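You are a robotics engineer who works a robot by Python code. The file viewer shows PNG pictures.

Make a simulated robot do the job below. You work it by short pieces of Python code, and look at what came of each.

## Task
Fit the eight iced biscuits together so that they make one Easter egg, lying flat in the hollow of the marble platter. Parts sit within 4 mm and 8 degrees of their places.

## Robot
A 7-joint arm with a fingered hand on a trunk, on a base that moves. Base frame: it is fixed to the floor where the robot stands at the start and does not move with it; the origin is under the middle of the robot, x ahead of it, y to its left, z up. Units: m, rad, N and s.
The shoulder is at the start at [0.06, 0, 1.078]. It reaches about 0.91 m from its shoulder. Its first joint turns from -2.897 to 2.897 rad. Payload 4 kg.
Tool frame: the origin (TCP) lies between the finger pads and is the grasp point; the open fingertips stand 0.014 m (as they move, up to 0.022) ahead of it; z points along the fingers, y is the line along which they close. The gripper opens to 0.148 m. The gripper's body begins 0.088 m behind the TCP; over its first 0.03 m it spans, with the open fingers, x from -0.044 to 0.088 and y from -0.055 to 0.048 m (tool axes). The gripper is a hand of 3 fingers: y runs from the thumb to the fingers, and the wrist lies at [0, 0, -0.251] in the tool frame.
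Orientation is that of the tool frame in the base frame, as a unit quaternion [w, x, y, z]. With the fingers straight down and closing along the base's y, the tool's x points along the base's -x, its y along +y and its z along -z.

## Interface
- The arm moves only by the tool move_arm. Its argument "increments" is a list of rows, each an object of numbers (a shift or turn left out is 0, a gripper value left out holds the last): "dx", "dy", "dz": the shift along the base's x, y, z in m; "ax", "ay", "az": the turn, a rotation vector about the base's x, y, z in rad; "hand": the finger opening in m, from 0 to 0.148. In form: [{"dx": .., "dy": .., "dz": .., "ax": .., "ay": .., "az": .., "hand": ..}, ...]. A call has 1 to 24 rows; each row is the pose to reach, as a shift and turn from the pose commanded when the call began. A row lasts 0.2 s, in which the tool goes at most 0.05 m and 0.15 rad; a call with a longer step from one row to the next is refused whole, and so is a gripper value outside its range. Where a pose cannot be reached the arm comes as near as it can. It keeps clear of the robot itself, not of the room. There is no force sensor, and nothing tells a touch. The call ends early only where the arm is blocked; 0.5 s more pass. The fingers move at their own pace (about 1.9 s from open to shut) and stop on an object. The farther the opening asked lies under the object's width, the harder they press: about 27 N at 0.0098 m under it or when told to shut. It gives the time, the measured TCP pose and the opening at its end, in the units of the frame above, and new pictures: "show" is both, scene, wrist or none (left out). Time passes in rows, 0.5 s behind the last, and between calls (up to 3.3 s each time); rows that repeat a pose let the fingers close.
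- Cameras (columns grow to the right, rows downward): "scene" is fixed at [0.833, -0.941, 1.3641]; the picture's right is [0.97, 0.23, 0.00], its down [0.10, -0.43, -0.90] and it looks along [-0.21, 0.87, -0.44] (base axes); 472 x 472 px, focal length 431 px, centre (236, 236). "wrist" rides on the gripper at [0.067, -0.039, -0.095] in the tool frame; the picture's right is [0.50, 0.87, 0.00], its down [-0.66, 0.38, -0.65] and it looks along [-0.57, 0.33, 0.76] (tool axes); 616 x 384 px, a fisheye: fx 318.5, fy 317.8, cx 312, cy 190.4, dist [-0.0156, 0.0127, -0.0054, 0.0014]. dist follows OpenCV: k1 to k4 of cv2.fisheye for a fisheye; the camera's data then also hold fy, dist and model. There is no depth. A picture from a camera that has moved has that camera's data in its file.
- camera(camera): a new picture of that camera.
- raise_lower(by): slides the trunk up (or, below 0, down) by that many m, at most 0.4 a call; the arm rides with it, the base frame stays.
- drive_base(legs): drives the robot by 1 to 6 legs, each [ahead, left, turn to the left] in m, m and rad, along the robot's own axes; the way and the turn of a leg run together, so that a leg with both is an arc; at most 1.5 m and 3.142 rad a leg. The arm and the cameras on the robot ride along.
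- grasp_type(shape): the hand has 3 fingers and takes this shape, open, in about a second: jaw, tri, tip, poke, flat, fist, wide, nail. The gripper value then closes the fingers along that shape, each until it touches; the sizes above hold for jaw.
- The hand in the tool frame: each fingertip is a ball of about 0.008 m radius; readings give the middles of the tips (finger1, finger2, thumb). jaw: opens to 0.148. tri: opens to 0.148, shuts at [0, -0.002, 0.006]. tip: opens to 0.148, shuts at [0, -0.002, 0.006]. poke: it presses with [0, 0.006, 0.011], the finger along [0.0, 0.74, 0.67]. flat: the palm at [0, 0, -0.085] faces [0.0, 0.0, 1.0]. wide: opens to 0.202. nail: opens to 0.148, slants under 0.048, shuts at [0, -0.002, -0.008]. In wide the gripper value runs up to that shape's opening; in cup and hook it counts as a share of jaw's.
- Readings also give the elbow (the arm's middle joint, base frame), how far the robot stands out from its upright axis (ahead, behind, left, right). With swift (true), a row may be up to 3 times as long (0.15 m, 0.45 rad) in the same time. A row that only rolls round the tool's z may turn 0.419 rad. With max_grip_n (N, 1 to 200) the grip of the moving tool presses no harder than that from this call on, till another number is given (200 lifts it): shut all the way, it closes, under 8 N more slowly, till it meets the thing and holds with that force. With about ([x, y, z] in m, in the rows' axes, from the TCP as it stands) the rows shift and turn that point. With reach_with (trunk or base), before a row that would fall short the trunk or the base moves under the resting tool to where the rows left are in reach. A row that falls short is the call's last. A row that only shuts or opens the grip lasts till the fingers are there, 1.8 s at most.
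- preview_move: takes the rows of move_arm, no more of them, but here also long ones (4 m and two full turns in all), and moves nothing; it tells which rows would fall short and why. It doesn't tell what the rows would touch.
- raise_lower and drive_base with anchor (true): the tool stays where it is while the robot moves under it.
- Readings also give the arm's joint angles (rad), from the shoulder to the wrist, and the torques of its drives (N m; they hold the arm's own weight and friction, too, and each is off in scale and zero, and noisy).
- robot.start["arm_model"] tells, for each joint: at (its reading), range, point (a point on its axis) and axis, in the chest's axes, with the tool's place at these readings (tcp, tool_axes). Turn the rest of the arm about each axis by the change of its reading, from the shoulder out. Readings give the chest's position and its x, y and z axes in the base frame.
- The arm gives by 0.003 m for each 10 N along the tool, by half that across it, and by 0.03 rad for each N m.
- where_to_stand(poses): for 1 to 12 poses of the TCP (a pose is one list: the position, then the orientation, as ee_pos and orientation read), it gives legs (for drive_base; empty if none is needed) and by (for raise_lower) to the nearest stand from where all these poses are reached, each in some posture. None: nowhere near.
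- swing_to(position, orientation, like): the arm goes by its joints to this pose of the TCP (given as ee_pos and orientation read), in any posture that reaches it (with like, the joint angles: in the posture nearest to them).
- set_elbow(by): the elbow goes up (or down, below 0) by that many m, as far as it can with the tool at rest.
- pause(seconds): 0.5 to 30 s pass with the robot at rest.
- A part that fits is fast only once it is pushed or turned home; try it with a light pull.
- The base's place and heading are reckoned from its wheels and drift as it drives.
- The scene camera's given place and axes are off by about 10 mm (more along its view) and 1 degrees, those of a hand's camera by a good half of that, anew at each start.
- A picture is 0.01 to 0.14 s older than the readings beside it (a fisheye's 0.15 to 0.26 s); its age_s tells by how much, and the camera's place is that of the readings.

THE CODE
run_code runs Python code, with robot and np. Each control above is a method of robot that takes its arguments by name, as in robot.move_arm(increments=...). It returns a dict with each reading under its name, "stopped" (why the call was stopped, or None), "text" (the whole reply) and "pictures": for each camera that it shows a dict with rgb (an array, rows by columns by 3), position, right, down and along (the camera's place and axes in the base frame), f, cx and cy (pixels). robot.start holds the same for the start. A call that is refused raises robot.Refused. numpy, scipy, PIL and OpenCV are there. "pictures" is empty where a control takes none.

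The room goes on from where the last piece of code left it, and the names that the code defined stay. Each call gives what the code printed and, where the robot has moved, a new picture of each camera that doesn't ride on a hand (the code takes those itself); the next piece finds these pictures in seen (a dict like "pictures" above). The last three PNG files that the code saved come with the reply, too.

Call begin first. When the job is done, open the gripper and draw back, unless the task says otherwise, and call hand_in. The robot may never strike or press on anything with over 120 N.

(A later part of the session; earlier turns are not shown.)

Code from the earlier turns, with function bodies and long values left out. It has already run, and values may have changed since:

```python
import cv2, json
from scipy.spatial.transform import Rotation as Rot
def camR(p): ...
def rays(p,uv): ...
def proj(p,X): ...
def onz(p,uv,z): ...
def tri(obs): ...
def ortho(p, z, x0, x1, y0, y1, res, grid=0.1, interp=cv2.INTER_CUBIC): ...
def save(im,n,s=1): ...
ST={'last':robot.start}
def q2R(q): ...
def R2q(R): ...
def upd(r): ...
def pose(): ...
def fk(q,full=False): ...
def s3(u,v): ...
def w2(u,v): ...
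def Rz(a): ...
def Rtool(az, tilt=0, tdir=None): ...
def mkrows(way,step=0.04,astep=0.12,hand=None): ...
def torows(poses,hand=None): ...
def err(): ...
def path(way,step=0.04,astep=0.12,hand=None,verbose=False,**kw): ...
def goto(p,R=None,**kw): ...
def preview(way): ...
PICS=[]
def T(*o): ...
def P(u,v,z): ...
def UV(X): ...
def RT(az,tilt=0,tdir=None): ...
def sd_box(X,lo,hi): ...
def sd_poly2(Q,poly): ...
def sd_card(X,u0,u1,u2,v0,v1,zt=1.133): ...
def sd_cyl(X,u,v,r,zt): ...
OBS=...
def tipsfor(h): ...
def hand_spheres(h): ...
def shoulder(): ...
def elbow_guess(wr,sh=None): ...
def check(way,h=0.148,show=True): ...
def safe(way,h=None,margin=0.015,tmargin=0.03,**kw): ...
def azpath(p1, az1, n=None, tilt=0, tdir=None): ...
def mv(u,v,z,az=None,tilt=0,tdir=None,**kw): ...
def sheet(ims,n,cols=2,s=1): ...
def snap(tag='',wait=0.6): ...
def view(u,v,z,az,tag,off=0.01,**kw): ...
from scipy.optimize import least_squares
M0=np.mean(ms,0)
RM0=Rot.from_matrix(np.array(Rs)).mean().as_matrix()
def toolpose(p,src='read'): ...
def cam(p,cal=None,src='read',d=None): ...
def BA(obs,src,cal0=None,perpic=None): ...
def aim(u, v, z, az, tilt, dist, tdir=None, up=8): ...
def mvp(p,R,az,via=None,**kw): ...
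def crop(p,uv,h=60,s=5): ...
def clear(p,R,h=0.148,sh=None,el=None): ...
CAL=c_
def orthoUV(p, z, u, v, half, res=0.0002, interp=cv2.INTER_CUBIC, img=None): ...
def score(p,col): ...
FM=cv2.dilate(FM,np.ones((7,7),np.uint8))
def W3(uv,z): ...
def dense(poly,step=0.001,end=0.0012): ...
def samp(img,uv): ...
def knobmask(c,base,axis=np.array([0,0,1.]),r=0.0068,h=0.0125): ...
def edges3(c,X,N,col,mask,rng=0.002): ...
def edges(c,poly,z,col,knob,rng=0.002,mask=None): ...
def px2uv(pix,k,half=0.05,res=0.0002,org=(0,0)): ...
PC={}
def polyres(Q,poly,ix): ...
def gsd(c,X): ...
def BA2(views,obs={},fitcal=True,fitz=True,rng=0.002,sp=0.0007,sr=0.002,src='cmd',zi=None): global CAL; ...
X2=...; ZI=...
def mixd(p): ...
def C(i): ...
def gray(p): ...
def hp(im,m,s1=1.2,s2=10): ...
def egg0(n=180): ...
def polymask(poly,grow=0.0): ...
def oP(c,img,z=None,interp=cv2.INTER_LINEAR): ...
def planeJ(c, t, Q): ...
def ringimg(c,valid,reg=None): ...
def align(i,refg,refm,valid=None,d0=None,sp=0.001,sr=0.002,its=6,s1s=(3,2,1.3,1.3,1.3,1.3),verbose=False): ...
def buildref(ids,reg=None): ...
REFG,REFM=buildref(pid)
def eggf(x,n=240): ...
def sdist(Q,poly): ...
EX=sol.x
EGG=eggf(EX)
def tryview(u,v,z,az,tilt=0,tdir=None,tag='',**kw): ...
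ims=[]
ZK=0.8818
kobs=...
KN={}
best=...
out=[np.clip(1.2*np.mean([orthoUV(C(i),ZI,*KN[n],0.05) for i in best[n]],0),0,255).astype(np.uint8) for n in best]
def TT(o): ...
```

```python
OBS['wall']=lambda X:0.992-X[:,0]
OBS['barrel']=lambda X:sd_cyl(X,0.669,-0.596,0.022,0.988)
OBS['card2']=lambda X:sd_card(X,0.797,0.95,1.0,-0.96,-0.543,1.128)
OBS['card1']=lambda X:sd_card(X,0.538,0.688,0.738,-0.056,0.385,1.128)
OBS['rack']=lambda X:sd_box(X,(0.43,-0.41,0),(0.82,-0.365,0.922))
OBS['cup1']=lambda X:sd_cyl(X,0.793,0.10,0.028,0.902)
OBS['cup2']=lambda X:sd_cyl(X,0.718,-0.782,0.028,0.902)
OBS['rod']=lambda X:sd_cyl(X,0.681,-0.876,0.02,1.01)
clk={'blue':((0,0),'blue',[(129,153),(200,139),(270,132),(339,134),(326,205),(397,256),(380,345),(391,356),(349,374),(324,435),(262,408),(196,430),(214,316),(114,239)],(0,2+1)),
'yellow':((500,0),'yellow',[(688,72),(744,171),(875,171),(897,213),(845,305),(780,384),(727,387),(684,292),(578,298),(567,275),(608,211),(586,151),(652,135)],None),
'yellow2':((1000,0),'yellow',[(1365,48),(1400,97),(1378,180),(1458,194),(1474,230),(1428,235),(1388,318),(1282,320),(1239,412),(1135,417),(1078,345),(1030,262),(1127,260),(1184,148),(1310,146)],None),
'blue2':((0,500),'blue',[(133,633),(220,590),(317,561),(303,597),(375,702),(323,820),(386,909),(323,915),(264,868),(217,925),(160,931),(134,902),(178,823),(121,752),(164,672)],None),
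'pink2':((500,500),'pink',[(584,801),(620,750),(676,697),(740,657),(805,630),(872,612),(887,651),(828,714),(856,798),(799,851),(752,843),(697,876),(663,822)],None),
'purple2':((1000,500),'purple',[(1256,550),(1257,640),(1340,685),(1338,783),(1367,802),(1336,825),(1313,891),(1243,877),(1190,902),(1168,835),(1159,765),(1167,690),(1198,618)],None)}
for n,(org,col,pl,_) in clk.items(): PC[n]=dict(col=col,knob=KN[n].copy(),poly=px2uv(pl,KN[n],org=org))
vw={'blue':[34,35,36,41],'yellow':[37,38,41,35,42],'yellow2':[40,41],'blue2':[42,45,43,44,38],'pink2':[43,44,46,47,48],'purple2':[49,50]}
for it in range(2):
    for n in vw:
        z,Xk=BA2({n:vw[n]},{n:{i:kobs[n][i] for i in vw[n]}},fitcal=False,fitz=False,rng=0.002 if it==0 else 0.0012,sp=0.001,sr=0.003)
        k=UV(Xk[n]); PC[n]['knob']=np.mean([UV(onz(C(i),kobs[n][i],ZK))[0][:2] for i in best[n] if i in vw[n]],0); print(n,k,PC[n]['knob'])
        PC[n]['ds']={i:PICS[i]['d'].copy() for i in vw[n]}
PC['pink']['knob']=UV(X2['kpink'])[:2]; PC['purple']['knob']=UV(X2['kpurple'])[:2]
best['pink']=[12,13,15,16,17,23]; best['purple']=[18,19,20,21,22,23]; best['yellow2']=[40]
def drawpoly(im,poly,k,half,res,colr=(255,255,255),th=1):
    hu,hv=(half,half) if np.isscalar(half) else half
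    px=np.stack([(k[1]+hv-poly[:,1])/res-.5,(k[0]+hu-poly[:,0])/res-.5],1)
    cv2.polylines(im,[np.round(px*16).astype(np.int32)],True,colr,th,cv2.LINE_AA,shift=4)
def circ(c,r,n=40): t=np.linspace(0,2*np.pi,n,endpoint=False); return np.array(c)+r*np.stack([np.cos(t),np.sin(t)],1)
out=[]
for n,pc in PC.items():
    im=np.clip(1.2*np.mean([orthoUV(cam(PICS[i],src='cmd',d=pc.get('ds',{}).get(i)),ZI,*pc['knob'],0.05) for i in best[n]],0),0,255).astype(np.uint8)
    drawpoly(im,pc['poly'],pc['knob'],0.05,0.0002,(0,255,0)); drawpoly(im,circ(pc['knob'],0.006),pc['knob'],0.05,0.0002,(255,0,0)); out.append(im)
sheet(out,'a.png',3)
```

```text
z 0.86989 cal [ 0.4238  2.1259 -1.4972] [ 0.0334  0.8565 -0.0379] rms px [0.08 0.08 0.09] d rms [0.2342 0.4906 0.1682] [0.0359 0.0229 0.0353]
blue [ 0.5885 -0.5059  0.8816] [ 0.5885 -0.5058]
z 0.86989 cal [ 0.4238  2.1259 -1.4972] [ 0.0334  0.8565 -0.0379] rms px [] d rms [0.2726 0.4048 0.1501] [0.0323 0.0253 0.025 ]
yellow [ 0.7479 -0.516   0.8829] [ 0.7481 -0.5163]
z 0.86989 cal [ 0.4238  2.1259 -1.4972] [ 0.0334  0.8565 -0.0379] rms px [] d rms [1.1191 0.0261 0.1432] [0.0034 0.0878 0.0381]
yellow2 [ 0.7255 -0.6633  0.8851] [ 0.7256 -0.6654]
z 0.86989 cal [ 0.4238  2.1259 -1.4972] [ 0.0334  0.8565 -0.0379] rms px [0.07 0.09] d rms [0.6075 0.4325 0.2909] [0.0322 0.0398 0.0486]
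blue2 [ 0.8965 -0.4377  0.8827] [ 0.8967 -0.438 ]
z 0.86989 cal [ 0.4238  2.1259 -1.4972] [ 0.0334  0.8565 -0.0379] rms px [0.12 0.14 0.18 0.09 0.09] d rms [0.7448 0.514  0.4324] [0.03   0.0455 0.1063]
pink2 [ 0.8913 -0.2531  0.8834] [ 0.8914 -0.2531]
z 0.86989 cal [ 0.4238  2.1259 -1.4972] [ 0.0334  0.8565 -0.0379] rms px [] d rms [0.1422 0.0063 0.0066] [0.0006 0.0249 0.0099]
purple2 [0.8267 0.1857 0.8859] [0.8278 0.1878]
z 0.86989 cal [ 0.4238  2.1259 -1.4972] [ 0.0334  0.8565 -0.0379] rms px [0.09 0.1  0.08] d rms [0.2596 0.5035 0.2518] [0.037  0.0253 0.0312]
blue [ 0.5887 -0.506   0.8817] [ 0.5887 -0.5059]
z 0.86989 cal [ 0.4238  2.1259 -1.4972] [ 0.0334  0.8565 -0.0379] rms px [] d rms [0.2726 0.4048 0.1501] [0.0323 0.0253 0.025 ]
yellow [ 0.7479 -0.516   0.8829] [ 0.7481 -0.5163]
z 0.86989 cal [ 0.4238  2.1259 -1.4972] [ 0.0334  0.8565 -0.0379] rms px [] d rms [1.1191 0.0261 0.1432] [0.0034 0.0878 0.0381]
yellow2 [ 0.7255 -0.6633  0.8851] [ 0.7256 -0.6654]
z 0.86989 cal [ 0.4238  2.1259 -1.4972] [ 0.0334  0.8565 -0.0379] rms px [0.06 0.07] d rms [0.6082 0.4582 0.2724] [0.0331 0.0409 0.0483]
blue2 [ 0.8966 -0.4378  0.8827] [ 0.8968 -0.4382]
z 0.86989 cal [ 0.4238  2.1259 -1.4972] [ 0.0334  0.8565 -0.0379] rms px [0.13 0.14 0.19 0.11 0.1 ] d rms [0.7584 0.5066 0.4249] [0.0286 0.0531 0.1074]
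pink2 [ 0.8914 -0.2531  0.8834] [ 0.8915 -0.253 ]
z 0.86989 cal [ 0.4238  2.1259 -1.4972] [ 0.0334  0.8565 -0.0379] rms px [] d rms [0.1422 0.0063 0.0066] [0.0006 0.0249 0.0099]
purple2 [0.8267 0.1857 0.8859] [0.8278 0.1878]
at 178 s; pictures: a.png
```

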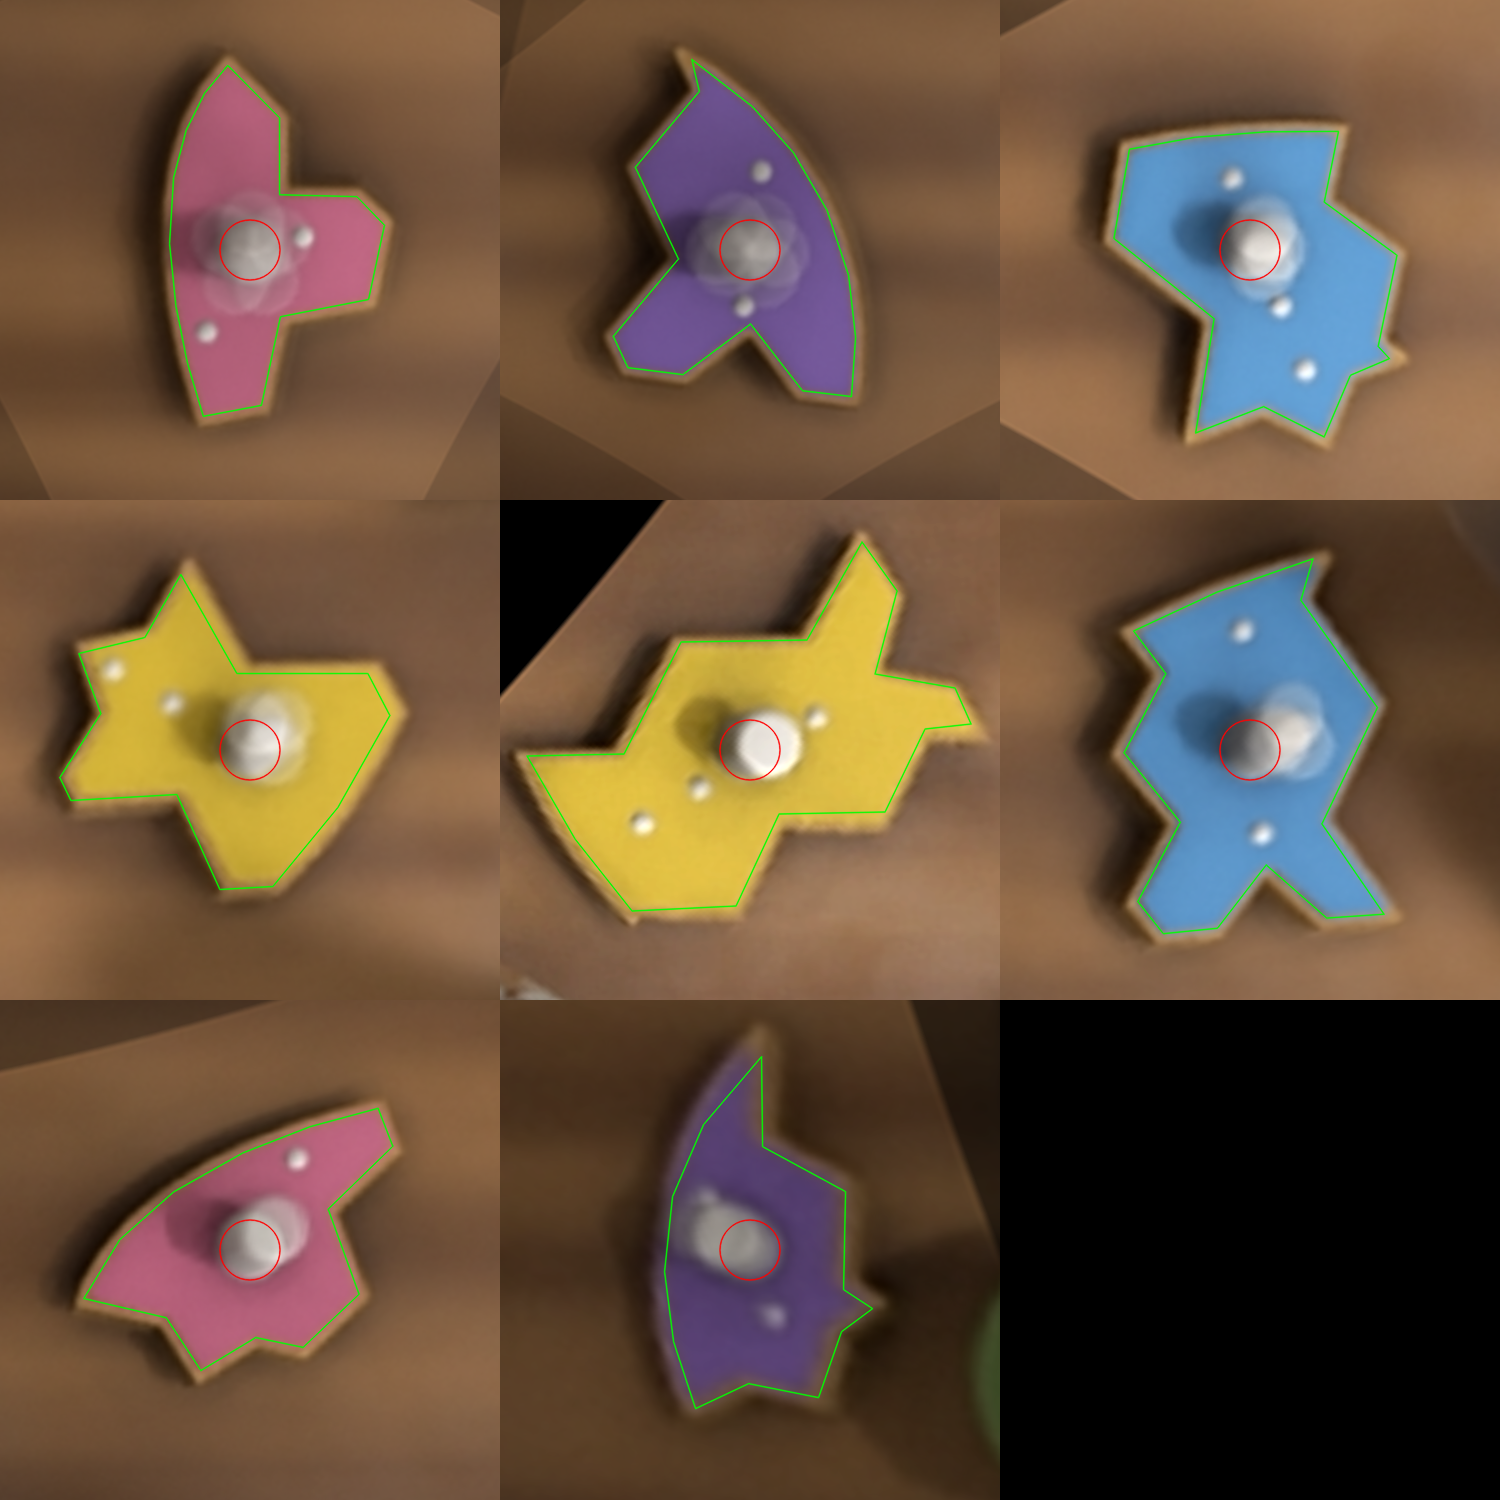

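```python
def edges3(c,X,N,col,mask,rng=0.002,dbg=False):
    g=np.median(np.linalg.norm(X-c['position'],axis=1))/318
    wd=max(0.0009,1.8*g); s=np.arange(-rng-wd-0.001,rng+wd+1e-6,0.0001)
    uv=proj(c,X[:,None,:]+N[:,None,:]*s[None,:,None]); pr=samp(score(c,col),uv); mk=samp(mask.astype(np.float32),uv)
    bad=(mk>0)|~((uv[...,0]>2)&(uv[...,0]<613)&(uv[...,1]>2)&(uv[...,1]<381))
    ok=~bad.any(1)
    if ok.sum()<5: return np.zeros((0,2)),np.zeros(0,int)
    lev=np.percentile(pr[ok][:,0],60); rim=np.percentile(pr[ok][:,-1],50)
    if dbg: print(col,c['id'],'lev',round(lev,3),'rim',round(rim,3))
    rim={'pink':0.0,'purple':0.0,'blue':rim,'yellow':0.0}[col] if col!='blue' else max(min(rim,-0.15),-0.3)
    if lev-rim<0.08: return np.zeros((0,2)),np.zeros(0,int)
    th=(lev+rim)/2; out=[];idx=[]
    for i in range(len(X)):
        f=pr[i]; ks=np.where((f[:-1]>=th)&(f[1:]<th))[0]
        if not len(ks): continue
        k=ks[np.argmin(abs(s[ks]))]
        if abs(s[k])>rng: continue
        w=abs(s-s[k])<wd
        if bad[i][w].any() or f[w].max()<th+0.2*(lev-rim) or f[w].min()>th-0.2*(lev-rim): continue
        t=(f[k]-th)/(f[k]-f[k+1]); out.append(uv[i,k]*(1-t)+uv[i,k+1]*t); idx.append(i)
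    return np.array(out).reshape(-1,2),np.array(idx,int)
for n in vw:
    pts,ns,ix=dense(PC[n]['poly'])
    for i in vw[n][:3]: print(len(edges3(C(i),W3(pts,ZI),W3(ns,0),PC[n]['col'],FM,dbg=True)[0]),len(pts))
for it in range(2):
    for n in vw:
        z,Xk=BA2({n:vw[n]},{n:{i:kobs[n][i] for i in vw[n]}},fitcal=False,fitz=False,rng=0.002 if it==0 else 0.0012,sp=0.001,sr=0.003)
        k=UV(Xk[n]); PC[n]['knob']=np.mean([UV(onz(C(i),kobs[n][i],ZK))[0][:2] for i in best[n] if i in vw[n]],0); print(n,k,PC[n]['knob'])
        PC[n]['ds']={i:PICS[i]['d'].copy() for i in vw[n]}
def showpieces():
    out=[]
    for n,pc in PC.items():
        im=np.clip(1.2*np.mean([orthoUV(cam(PICS[i],src='cmd',d=pc.get('ds',{}).get(i)),ZI,*pc['knob'],0.05) for i in best[n]],0),0,255).astype(np.uint8)
        drawpoly(im,pc['poly'],pc['knob'],0.05,0.0002,(0,255,0)); drawpoly(im,circ(pc['knob'],0.006),pc['knob'],0.05,0.0002,(255,0,0)); out.append(im)
    sheet(out,'a.png',3)
showpieces()
```

```text
blue 34 lev 0.235 rim -0.195
186 189
blue 35 lev 0.245 rim -0.233
182 189
blue 36 lev 0.232 rim -0.206
184 189
yellow 37 lev 0.192 rim -0.004
135 190
yellow 38 lev 0.198 rim -0.015
184 190
yellow 41 lev 0.183 rim -0.02
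122 190
yellow 40 lev 0.182 rim -0.012
225 243
yellow 41 lev 0.162 rim 0.006
149 243
blue 42 lev 0.244 rim -0.277
216 220
blue 45 lev 0.25 rim -0.275
217 220
blue 43 lev 0.23 rim -0.25
172 220
pink 43 lev 0.267 rim 0.015
158 160
pink 44 lev 0.268 rim 0.012
160 160
pink 46 lev 0.282 rim -0.001
149 160
purple 49 lev 0.25 rim 0.016
47 163
purple 50 lev 0.255 rim 0.018
120 163
z 0.86989 cal [ 0.4238  2.1259 -1.4972] [ 0.0334  0.8565 -0.0379] rms px [0.12 0.15 0.11 0.28] d rms [0.1964 0.8449 0.1674] [0.052  0.0349 0.0551]
blue [ 0.5886 -0.5061  0.8809] [ 0.5886 -0.506 ]
z 0.86989 cal [ 0.4238  2.1259 -1.4972] [ 0.0334  0.8565 -0.0379] rms px [0.21 0.17 0.18 0.2  0.27] d rms [0.5092 0.8497 0.6448] [0.0457 0.0693 0.0504]
yellow [ 0.7479 -0.5155  0.8823] [ 0.7478 -0.5152]
z 0.86989 cal [ 0.4238  2.1259 -1.4972] [ 0.0334  0.8565 -0.0379] rms px [0.15 0.23] d rms [1.4381 0.0524 0.5935] [0.0939 0.0094 0.0613]
yellow2 [ 0.7261 -0.6644  0.8825] [ 0.726  -0.6645]
z 0.86989 cal [ 0.4238  2.1259 -1.4972] [ 0.0334  0.8565 -0.0379] rms px [0.14 0.2  0.17 0.27 0.26] d rms [0.7911 0.6224 0.7074] [0.1517 0.097  0.0723]
blue2 [ 0.897  -0.438   0.8817] [ 0.8969 -0.4377]
z 0.86989 cal [ 0.4238  2.1259 -1.4972] [ 0.0334  0.8565 -0.0379] rms px [0.15 0.19 0.26 0.13 0.11] d rms [0.736  0.5273 0.354 ] [0.03   0.0737 0.1143]
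pink2 [ 0.8915 -0.2531  0.8833] [ 0.8915 -0.253 ]
z 0.86989 cal [ 0.4238  2.1259 -1.4972] [ 0.0334  0.8565 -0.0379] rms px [0.25 0.19] d rms [0.2207 0.0554 0.0187] [0.0133 0.0496 0.0159]
purple2 [0.8263 0.1855 0.8843] [0.827  0.1867]
z 0.86989 cal [ 0.4238  2.1259 -1.4972] [ 0.0334  0.8565 -0.0379] rms px [0.12 0.13 0.12 0.14] d rms [0.5707 0.5139 1.0361] [0.0565 0.0388 0.0467]
blue [ 0.5888 -0.5062  0.8809] [ 0.5888 -0.5061]
z 0.86989 cal [ 0.4238  2.1259 -1.4972] [ 0.0334  0.8565 -0.0379] rms px [0.15 0.15 0.17 0.19 0.22] d rms [0.5396 0.6644 0.4557] [0.0463 0.049  0.0594]
yellow [ 0.7479 -0.5157  0.8824] [ 0.7479 -0.5154]
z 0.86989 cal [ 0.4238  2.1259 -1.4972] [ 0.0334  0.8565 -0.0379] rms px [0.13 0.26] d rms [1.0687 0.1335 0.8566] [0.0922 0.0291 0.117 ]
yellow2 [ 0.726  -0.6645  0.8824] [ 0.7257 -0.6645]
z 0.86989 cal [ 0.4238  2.1259 -1.4972] [ 0.0334  0.8565 -0.0379] rms px [0.13 0.17 0.23 0.17 0.22] d rms [0.5349 0.4826 0.6131] [0.1028 0.0918 0.0734]
blue2 [ 0.897  -0.4381  0.8817] [ 0.8969 -0.4378]
z 0.86989 cal [ 0.4238  2.1259 -1.4972] [ 0.0334  0.8565 -0.0379] rms px [0.14 0.15 0.21 0.13 0.12] d rms [0.7523 0.5199 0.3881] [0.0282 0.0727 0.1171]
pink2 [ 0.8915 -0.2531  0.8833] [ 0.8915 -0.253 ]
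z 0.86989 cal [ 0.4238  2.1259 -1.4972] [ 0.0334  0.8565 -0.0379] rms px [0.15 0.13] d rms [0.213  0.0123 0.2288] [0.0422 0.0466 0.0095]
purple2 [0.8268 0.1865 0.8823] [0.8269 0.1868]
at 178 s; pictures: a.png
```

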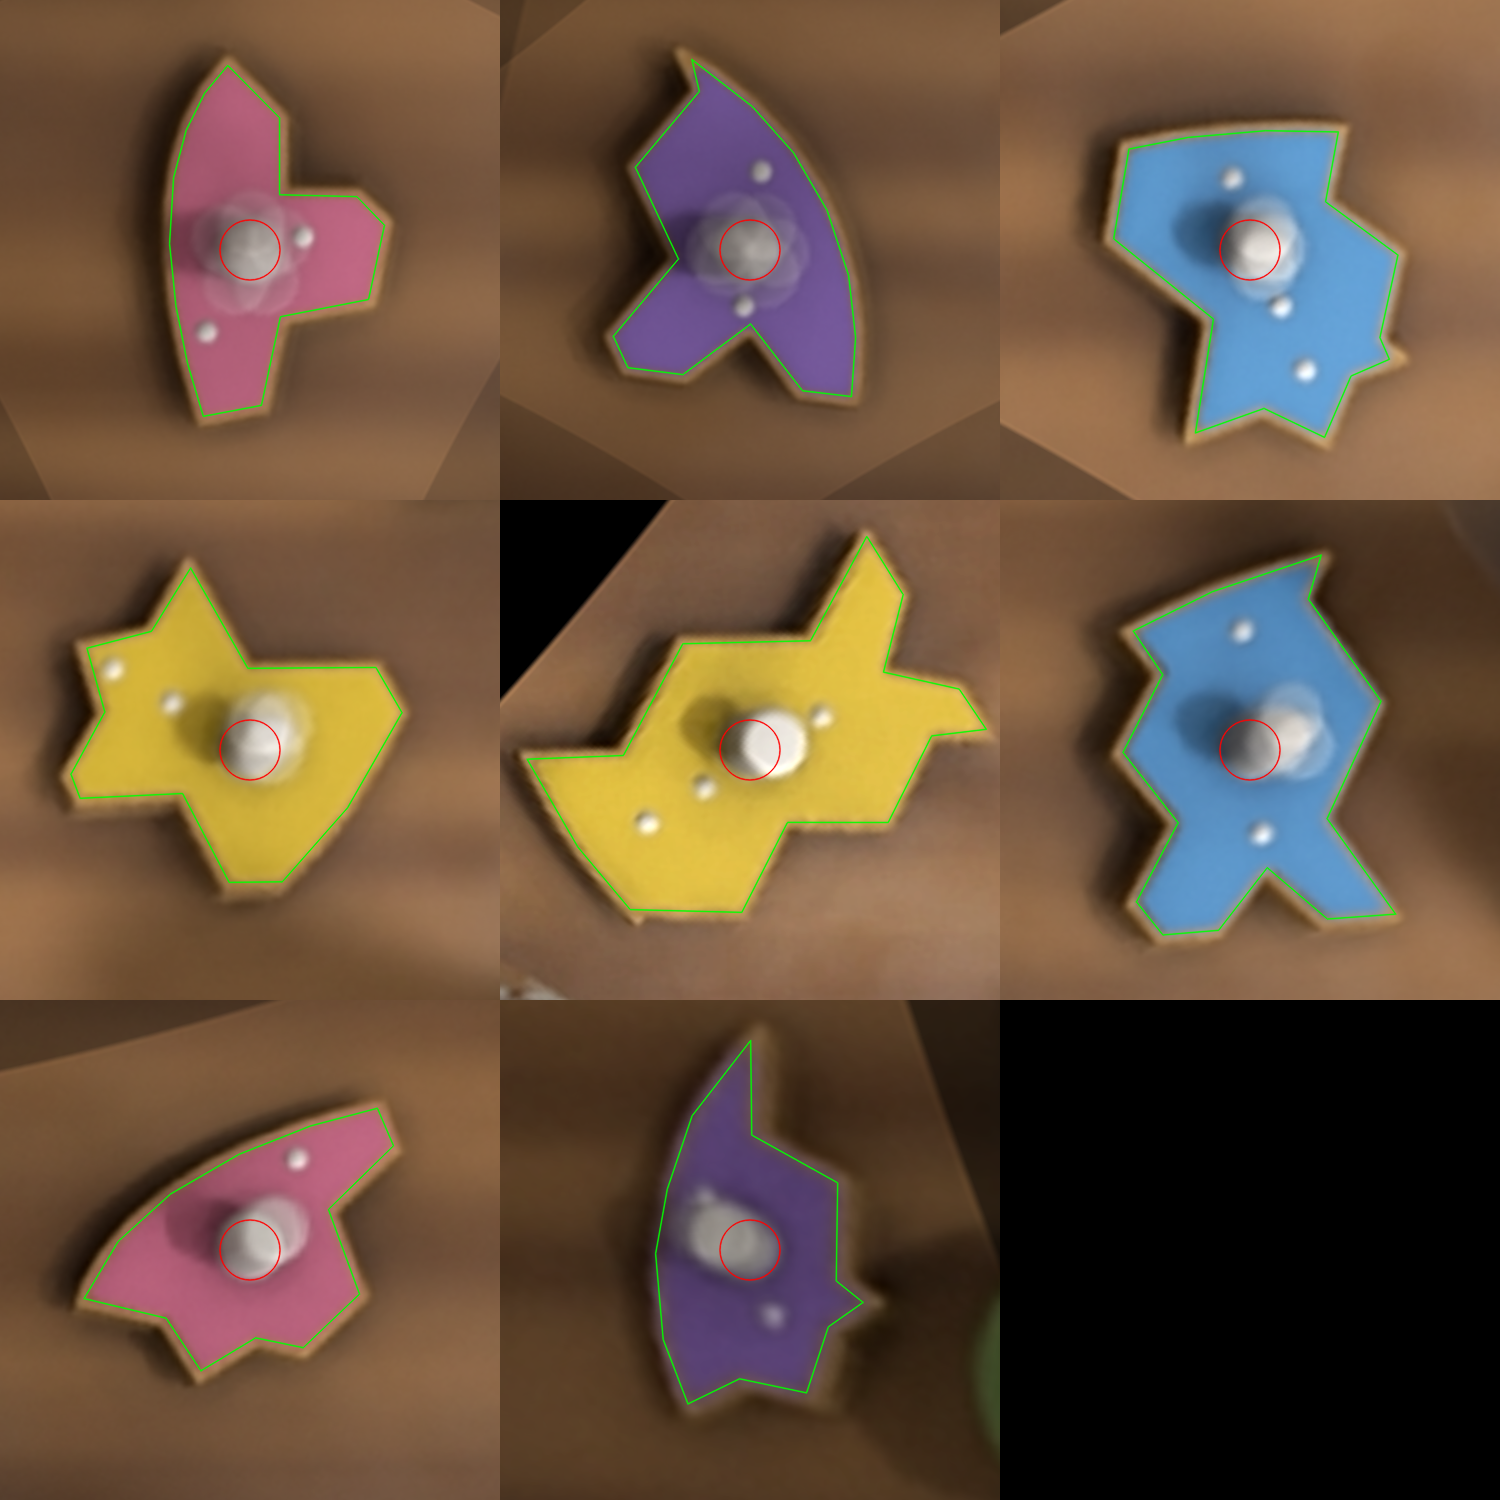

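```python
import itertools
ARC={'pink':[8,9,10,11,12,13,14,0],'purple':[9,10,11,12,13,14,0],'blue':[0,1,2,3],'yellow':[3,4,5],'yellow2':[9,10,11],'blue2':[0,1,2],'pink2':[0,1,2,3,4,5],'purple2':[8,9,10,11,12,0]}
for n,pc in PC.items(): pc['loc']=pc['poly']-pc['knob']; pc['pose']=np.r_[pc['knob'],0.0]
def rot2(a): c,s=np.cos(a),np.sin(a); return np.array([[c,-s],[s,c]])
def xf(loc,ps): return loc@rot2(ps[2]).T+ps[:2]
def area(poly): return 0.5*np.sum(poly[:,0]*np.roll(poly[:,1],-1)-poly[:,1]*np.roll(poly[:,0],-1))
def offset(poly,d):
    sg=np.sign(area(poly)); e=np.roll(poly,-1,0)-poly; e/=np.linalg.norm(e,axis=1,keepdims=True); nn=sg*np.stack([e[:,1],-e[:,0]],1); n0=np.roll(nn,1,0)
    return poly+d*(nn+n0)/(1+(nn*n0).sum(1))[:,None]
print({n:round(area(pc['loc'])*1e6) for n,pc in PC.items()},area(EGG)*1e6)
EI=offset(eggf(EX,720),-0.003)[::-1]; sl=np.r_[0,np.cumsum(np.linalg.norm(np.diff(np.vstack([EI,EI[:1]]),axis=0),axis=1))]; PER=sl[-1]
def ept(s): s=np.mod(s,PER); E=np.vstack([EI,EI[:1]]); return np.stack([np.interp(s,sl,E[:,0]),np.interp(s,sl,E[:,1])],-1)
names=list(PC); NT=260; AL={};POS={};MS={};RS={}
for n in names:
    a=PC[n]['loc'][ARC[n]]; l=np.r_[0,np.cumsum(np.linalg.norm(np.diff(a,axis=0),axis=1))]; AL[n]=l[-1]; ps=[];ms=[];rs=[]
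    big=offset(PC[n]['loc'],0.0015)
    for k in range(NT):
        b=ept(k*PER/NT+l); H=(a-a.mean(0)).T@(b-b.mean(0)); th=np.arctan2(H[0,1]-H[1,0],H[0,0]+H[1,1]); t=b.mean(0)-rot2(th)@a.mean(0)
        p_=np.r_[t,th]; ps.append(p_); rs.append(np.sqrt(((xf(a,p_)-b)**2).sum(1).mean()))
        m=np.zeros((220,180),np.uint8); q=(xf(big,p_)-[EX[0]-0.11,EX[1]-0.09])*1000; cv2.fillPoly(m,[np.round(q[:,::-1]*16).astype(np.int32)],1,shift=4); ms.append(m.ravel())
    POS[n]=np.array(ps);MS[n]=np.array(ms,np.float32);RS[n]=np.array(rs)
gap=(PER-sum(AL.values()))/8; print('gap along rim',gap)
OV={(a,b):MS[a]@MS[b].T for a in names for b in names if a!=b}
res=[]
ks=np.arange(NT)
for perm in itertools.permutations(names[1:]):
    od=(names[0],)+perm; off=np.round(np.r_[0,np.cumsum([AL[n]+gap for n in od])[:-1]]/PER*NT).astype(int); K=[(ks+o)%NT for o in off]
    tot=sum(OV[od[i],od[j]][K[i],K[j]] for i in range(8) for j in range(i))+sum(RS[od[i]][K[i]] for i in range(8))*1e5
    k=tot.argmin(); res.append((tot[k],od,[K[i][k] for i in range(8)]))
res.sort(key=lambda r:r[0])
for r in res[:5]: print(r)
SOL={n:POS[n][k].copy() for n,k in zip(*res[0][1:])}
COL={'pink':(220,110,150),'purple':(140,100,200),'blue':(90,160,230),'yellow':(230,200,60)}
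def drawsol(S,ins=0.0013):
    im=np.full((1100,900,3),60,np.uint8); k=EX[:2]; hf=(0.11,0.09)
    drawpoly(im,EGG,k,hf,0.0002)
    for n,ps in S.items():
        drawpoly(im,xf(offset(PC[n]['loc'],ins),ps),k,hf,0.0002,COL[PC[n]['col']],2); drawpoly(im,circ(ps[:2],0.006),k,hf,0.0002)
        cv2.putText(im,n,(int((k[1]+hf[1]-ps[1])/0.0002)-30,int((k[0]+hf[0]-ps[0])/0.0002)+50),0,0.6,(255,255,255),1)
    return im
save(drawsol(SOL),'a.png')
```

```text
{'pink': -1659, 'purple': 1872, 'blue': -2266, 'yellow': -2180, 'yellow2': -3051, 'blue2': -2626, 'pink2': -1694, 'purple2': -1763} 21039.18719361836
gap along rim 0.005102001710605306
(np.float64(1279.3636425466434), ('pink', 'pink2', 'blue2', 'yellow', 'purple', 'purple2', 'yellow2', 'blue'), [np.int64(222), np.int64(3), np.int64(42), np.int64(66), np.int64(90), np.int64(133), np.int64(176), np.int64(198)])
(np.float64(1584.439473378507), ('pink', 'pink2', 'blue2', 'yellow', 'purple2', 'purple', 'yellow2', 'blue'), [np.int64(222), np.int64(3), np.int64(42), np.int64(66), np.int64(90), np.int64(133), np.int64(176), np.int64(198)])
(np.float64(1639.8600023745519), ('pink', 'pink2', 'blue2', 'purple2', 'yellow', 'purple', 'yellow2', 'blue'), [np.int64(222), np.int64(3), np.int64(42), np.int64(66), np.int64(109), np.int64(133), np.int64(176), np.int64(198)])
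(np.float64(1670.941305159338), ('pink', 'purple2', 'yellow2', 'blue', 'purple', 'pink2', 'blue2', 'yellow'), [np.int64(92), np.int64(133), np.int64(176), np.int64(197), np.int64(221), np.int64(5), np.int64(44), np.int64(68)])
(np.float64(1678.2271109333424), ('pink', 'pink2', 'blue2', 'blue', 'purple', 'purple2', 'yellow2', 'yellow'), [np.int64(222), np.int64(3), np.int64(42), np.int64(66), np.int64(90), np.int64(133), np.int64(177), np.int64(198)])
at 178 s; pictures: a.png
```

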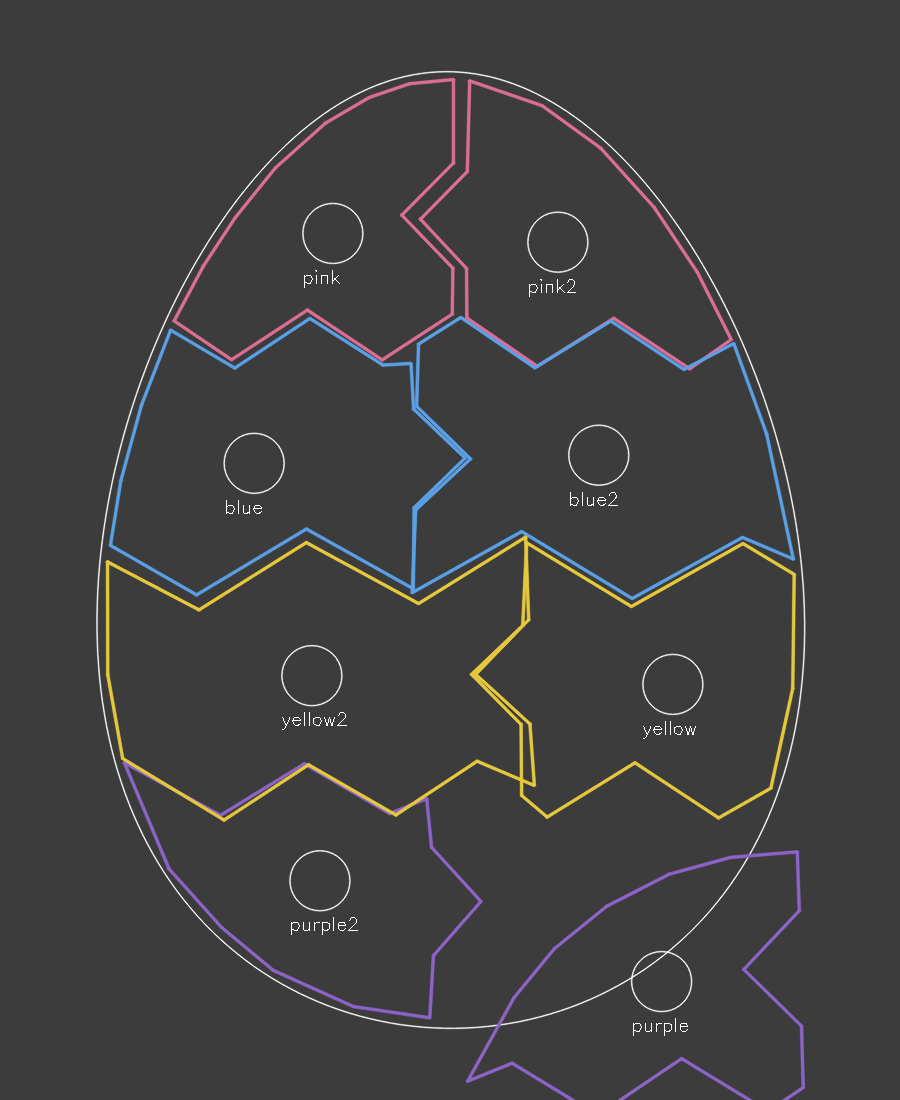

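```python
n='purple'; a=PC[n]['loc'][ARC[n][::-1]]; l=np.r_[0,np.cumsum(np.linalg.norm(np.diff(a,axis=0),axis=1))]; b=ept(90*PER/NT+l)
H=(a-a.mean(0)).T@(b-b.mean(0)); th=np.arctan2(H[0,1]-H[1,0],H[0,0]+H[1,1]); SOL[n]=np.r_[b.mean(0)-rot2(th)@a.mean(0),th]
def refine(S,verbose=True):
    DP={}
    for n in names:
        pts,ns,ix=dense(PC[n]['loc'],0.002,0.003); ar=ARC[n]; isarc=np.isin(ix,ar[:-1]); DP[n]=(pts,isarc)
    def f(x,sp=False):
        Pp={n:xf(PC[n]['loc'],x[3*i:3*i+3]) for i,n in enumerate(names)}; r=[];info={}
        for i,n in enumerate(names):
            Q=xf(DP[n][0],x[3*i:3*i+3]); ia=DP[n][1]
            dw=-sdist(Q[ia],EGG); dd=np.array([sdist(Q[~ia],Pp[m]) if m!=n else np.full((~ia).sum(),9) for m in names]); dn=dd.min(0)
            r+=[(dw-x[24])/0.0003,(dn-x[25])/0.0003]; info[n]=(np.round([dw.min()*1e3,dw.mean()*1e3,dw.max()*1e3],2),{names[k]:np.round(np.median(dn[dd.argmin(0)==k])*1e3,2) for k in set(dd.argmin(0))})
        return info if sp else np.concatenate(r)
    s=least_squares(f,np.r_[np.concatenate([S[n] for n in names]),0.003,0.004],loss='soft_l1',x_scale=[1e-3,1e-3,0.03]*8+[1e-3]*2,max_nfev=25)
    if verbose:
        print('icing-wall gap, icing-icing gap',s.x[24:]*1000,'rms',s.fun.std()*0.3)
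        for n,v in f(s.x,True).items(): print(n,*v)
    return {n:s.x[3*i:3*i+3].copy() for i,n in enumerate(names)}
SOL=refine(SOL)
for n in names: print(n,SOL[n][:2],np.degrees(SOL[n][2]))
save(drawsol(SOL),'a.png')
# rim width: profile across the far (occluding) edges in close views
for n,ids in [('pink',[12,13,15,16,17]),('purple',[18,19,20,21,22])]:
    prof=[]
    for i in ids:
        c=C(i); pts,ns,ix=dense(PC[n]['poly'],0.001,0.003); X=W3(pts,ZI); N=W3(ns,0); r=c['position']-X; face=(r*N).sum(1)/r[:,2]
        m=(abs(face)<0.1)&(np.linalg.norm(pts-PC[n]['knob'],axis=1)>0.018)
        s=np.arange(-0.002,0.0041,0.00025); uv=proj(c,X[m][:,None]+N[m][:,None]*s[None,:,None])
        prof+=list(np.stack([samp(c['rgb'][...,k].astype(float),uv) for k in range(3)],-1))
    print(n,len(prof)); print(np.c_[s*1000,np.mean(prof,0)].round(1).T)
```

```text
icing-wall gap, icing-icing gap [2.3952 4.1779] rms 0.27149509815745887
pink [2.14 2.48 2.73] {'blue': np.float64(4.19), 'blue2': np.float64(4.17), 'pink2': np.float64(4.33)}
purple [2.35 2.48 2.64] {'yellow': np.float64(4.23), 'yellow2': np.float64(4.21), 'purple2': np.float64(4.43)}
blue [2.29 2.35 2.42] {'pink': np.float64(4.17), 'yellow2': np.float64(4.23), 'blue2': np.float64(4.14)}
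yellow [1.94 2.12 2.26] {'purple': np.float64(4.22), 'yellow2': np.float64(3.84), 'blue2': np.float64(4.21)}
yellow2 [2.17 2.31 2.43] {'purple': np.float64(4.09), 'blue': np.float64(4.24), 'yellow': np.float64(3.92), 'blue2': np.float64(3.93), 'purple2': np.float64(4.27)}
blue2 [2.19 2.44 2.55] {'pink': np.float64(4.18), 'blue': np.float64(4.15), 'yellow': np.float64(4.21), 'yellow2': np.float64(3.93), 'pink2': np.float64(4.16)}
pink2 [1.93 2.42 2.61] {'pink': np.float64(4.22), 'blue2': np.float64(4.24)}
purple2 [2.05 2.41 2.9 ] {'purple': np.float64(4.26), 'yellow2': np.float64(4.18)}
pink [ 0.7622 -0.1491] -44.023403305319746
purple [ 0.6287 -0.1981] -82.56109374341119
blue [ 0.7159 -0.133 ] 69.66311206851027
yellow [ 0.6728 -0.219 ] 30.07867178132962
yellow2 [ 0.6742 -0.1441] -31.05102720431922
blue2 [ 0.7186 -0.2029] -95.09358963238867
pink2 [ 0.7623 -0.193 ] -76.32378890475357
purple2 [ 0.6312 -0.1465] 60.68250564623142
pink 127
[[ -2.   -1.8  -1.5  -1.2  -1.   -0.8  -0.5  -0.2   0.    0.3   0.5   0.7   1.    1.3   1.5   1.7   2.    2.3   2.5   2.8   3.    3.3   3.5   3.8   4. ]
 [145.9 145.7 145.3 144.8 143.9 142.7 141.3 139.5 137.7 136.1 134.7 133.3 130.4 124.8 115.8 103.6  90.7  79.9  72.7  68.9  67.7  67.8  68.5  69.2  70. ]
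 [ 78.2  78.1  78.3  78.6  79.3  80.5  82.2  84.3  86.7  89.5  92.4  94.9  95.3  92.7  86.3  76.4  65.6  56.6  50.7  48.   47.6  48.1  48.9  49.7  50.3]
 [ 98.7  98.2  97.5  96.3  94.4  91.6  88.   83.6  78.8  74.4  70.9  68.4  65.8  62.   56.2  48.1  39.9  33.7  30.4  29.8  30.9  32.3  33.7  34.6  35.2]]
purple 93
[[ -2.   -1.8  -1.5  -1.2  -1.   -0.8  -0.5  -0.2   0.    0.3   0.5   0.7   1.    1.3   1.5   1.7   2.    2.3   2.5   2.8   3.    3.3   3.5   3.8   4. ]
 [ 89.2  88.9  88.6  88.5  88.9  89.8  91.9  95.3  99.6 104.1 107.6 108.9 107.4 102.2  93.   81.5  68.8  57.8  50.7  47.4  46.3  46.3  46.8  47.5  48.3]
 [ 67.8  67.5  67.2  67.   67.   67.4  68.9  71.3  74.7  78.4  81.3  82.5  81.5  77.2  69.6  59.8  49.   39.9  34.2  32.1  31.7  32.2  32.9  33.6  34.3]
 [117.5 116.8 115.7 113.6 110.1 105.5  99.3  92.5  85.5  78.5  71.8  65.5  59.5  52.9  45.3  37.   28.8  22.4  19.3  19.1  20.   21.1  22.1  22.9  23.6]]
at 178 s; pictures: a.png
```

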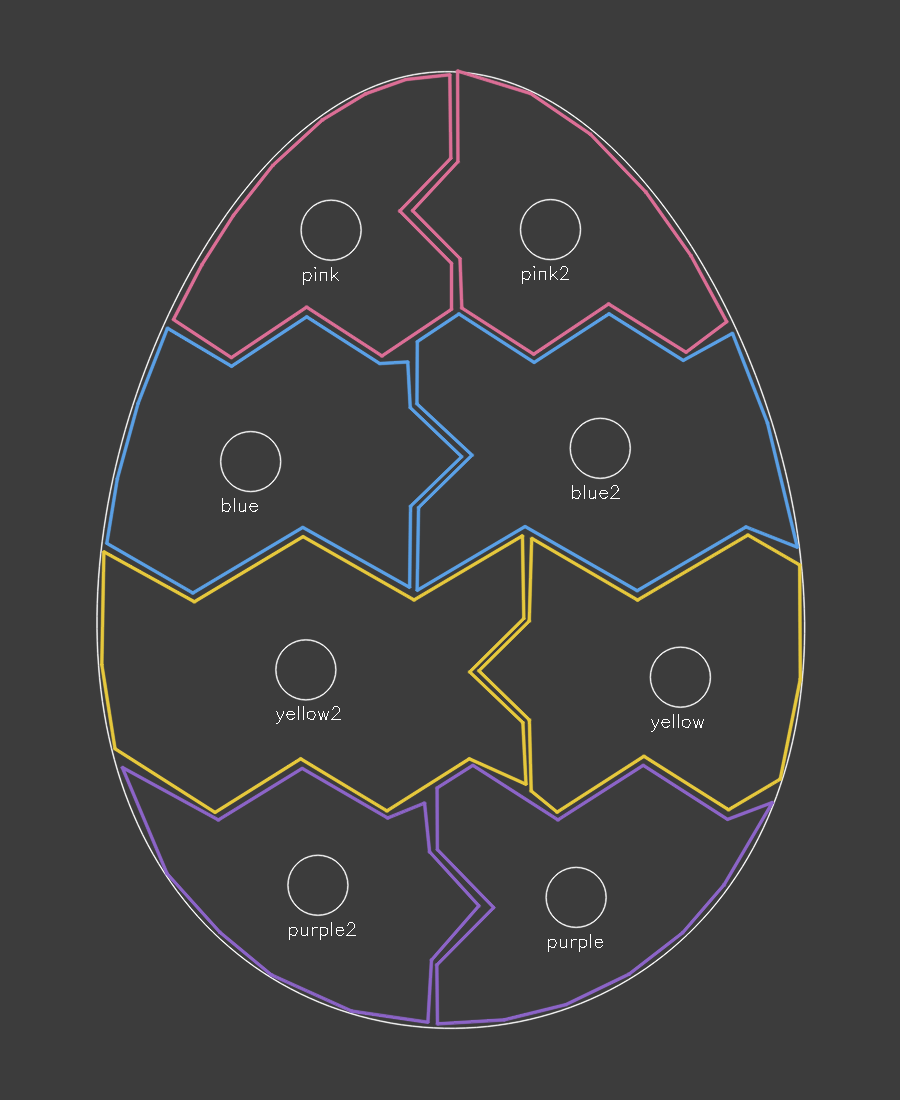

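```python
mv(0.55,-0.25,1.08,0)
def hand(h,n=1,**kw):
    r=upd(robot.move_arm(increments=[{'hand':float(h)}]*n,**kw)); return r
TIP={}; ims=[]
for sh in ['nail','tip']:
    upd(robot.grasp_type(shape=sh)); TIP[sh]=[]
    for h in [0.06,0.04,0.03,0.024,0.018,0.012,0.006,0.0]:
        r=hand(h,2); t=np.array(r['fingertips']); TIP[sh].append((h,r['grip_width'],t)); print(sh,h,r['grip_width'],(t*1000).round(1).tolist())
        if h in (0.03,0.012): ims.append(snap('hand')['rgb'])
sheet(ims,'a.png')
```

```text
nail 0.06 0.057 [[32.9, 18.8, -1.4], [-33.0, 18.8, -1.3], [0.2, -38.3, -1.3]]
nail 0.04 0.0386 [[23.3, 13.5, -7.3], [-22.7, 14.3, -8.4], [-0.4, -27.5, -8.0]]
nail 0.03 0.0296 [[19.8, 10.8, -9.1], [-19.5, 11.8, -8.3], [0.5, -22.7, -7.6]]
nail 0.024 0.0232 [[17.1, 9.7, -7.4], [-16.4, 9.4, -9.2], [-0.6, -19.9, -9.4]]
nail 0.018 0.0181 [[14.1, 7.5, -7.9], [-14.1, 8.0, -8.2], [0.1, -17.5, -8.5]]
nail 0.012 0.0115 [[12.1, 6.8, -8.8], [-12.1, 6.8, -7.7], [-0.3, -13.5, -8.9]]
nail 0.006 0.0057 [[8.8, 5.4, -8.0], [-9.3, 4.6, -6.8], [0.4, -11.0, -8.0]]
nail 0.0 0.0 [[4.9, 3.7, -7.6], [-5.3, 3.6, -8.6], [0.3, -5.6, -8.3]]
tip 0.06 0.0594 [[32.1, 19.1, 5.1], [-31.8, 18.8, 6.0], [0.0, -37.0, 6.6]]
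tip 0.04 0.04 [[22.7, 13.3, 5.2], [-23.8, 12.6, 6.0], [0.5, -28.0, 5.8]]
tip 0.03 0.0282 [[18.2, 10.6, 6.1], [-17.3, 10.7, 5.1], [0.5, -22.0, 6.0]]
tip 0.024 0.0232 [[17.3, 9.6, 5.7], [-16.6, 10.1, 6.1], [0.1, -19.9, 6.2]]
tip 0.018 0.0185 [[14.4, 9.7, 4.8], [-14.0, 7.4, 5.8], [0.1, -16.9, 6.0]]
tip 0.012 0.0113 [[10.5, 6.3, 4.9], [-10.3, 6.8, 5.8], [0.2, -12.8, 6.5]]
tip 0.006 0.0085 [[6.5, 3.3, 3.7], [-7.3, 4.3, 3.0], [-0.5, -8.2, 4.0]]
tip 0.0 0.0 [[4.4, 3.3, 5.6], [-5.2, 2.8, 6.6], [-0.7, -5.4, 6.1]]
at 206 s; pictures: scene, a.png
```

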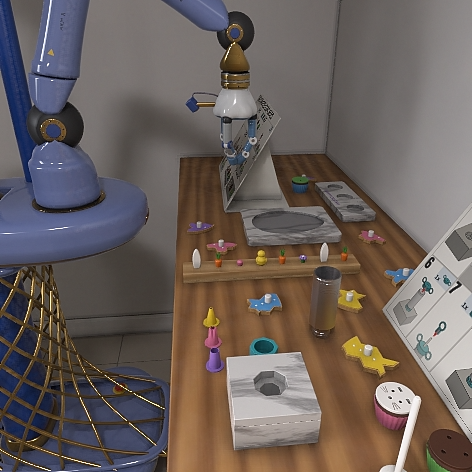

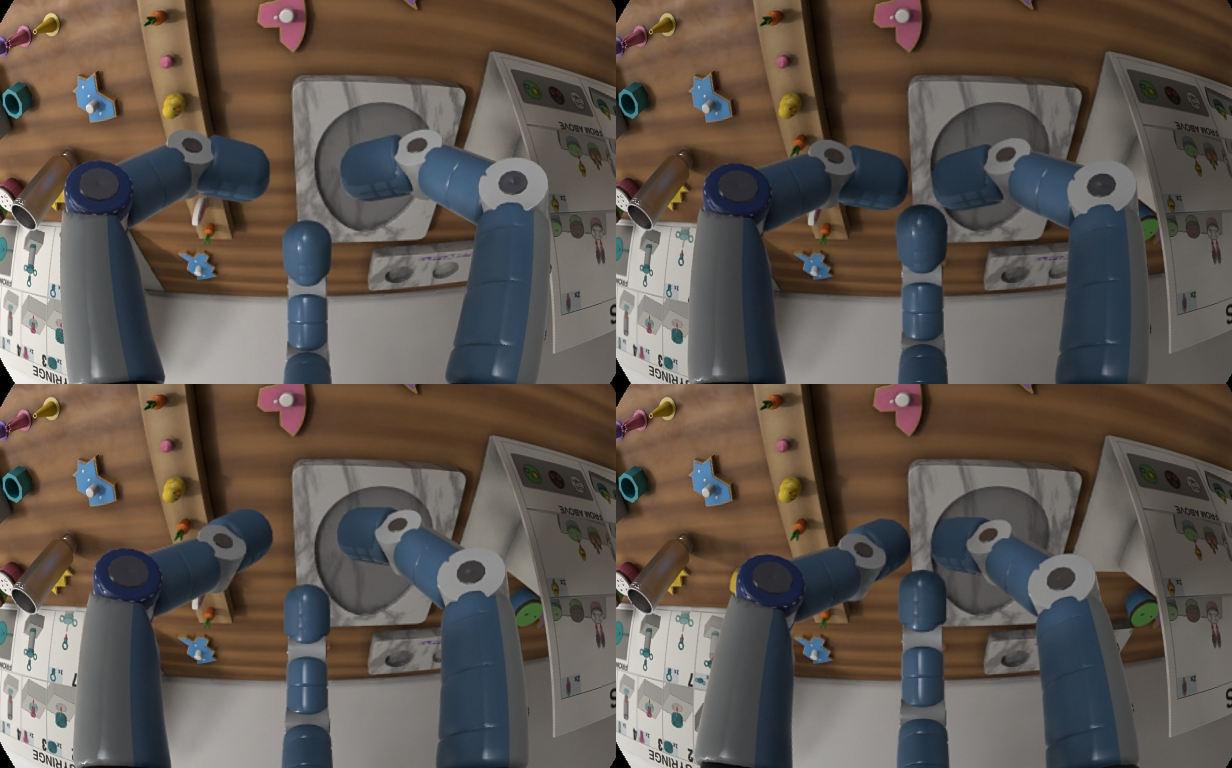

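```python
def toolcam(cal=None):
    cal=CAL if cal is None else cal
    Rc=Rot.from_rotvec(cal[3:]).as_matrix()@RM0; q=dict(PICS[0]); q['position']=M0+cal[:3]; q['right'],q['down'],q['along']=Rc.T; return q
def ballring(c,X,r=0.008):
    d=X-c['position']; L=np.linalg.norm(d); d/=L; e1=np.cross(d,[0.1,0.2,1]);e1/=np.linalg.norm(e1);e2=np.cross(d,e1); a=np.linspace(0,2*np.pi,60)
    return proj(c,X-d*r*r/L+r*np.sqrt(1-r*r/L/L)*(np.cos(a)[:,None]*e1+np.sin(a)[:,None]*e2))
def over(i,box=None,s=4):
    im=cv2.resize(PICS[i]['rgb'],None,fx=s,fy=s,interpolation=cv2.INTER_CUBIC); im=np.clip(im*1.4,0,255).astype(np.uint8)
    for t in PICS[i]['tips']:
        uv=ballring(toolcam(),np.array(t)); cv2.polylines(im,[np.round(((uv+.5)*s-.5)*16).astype(np.int32)],True,(255,255,0),1,cv2.LINE_AA,shift=4)
    return im if box is None else im[box[1]*s:box[3]*s,box[0]*s:box[2]*s]
print(M0+CAL[:3])
sheet([over(i,(200,100,400,280)) for i in range(51,55)],'a.png')
save(over(28,(50,40,580,340),3),'b.png')
```

```text
[ 0.0681 -0.0368 -0.0956]
at 206 s; pictures: a.png, b.png
```

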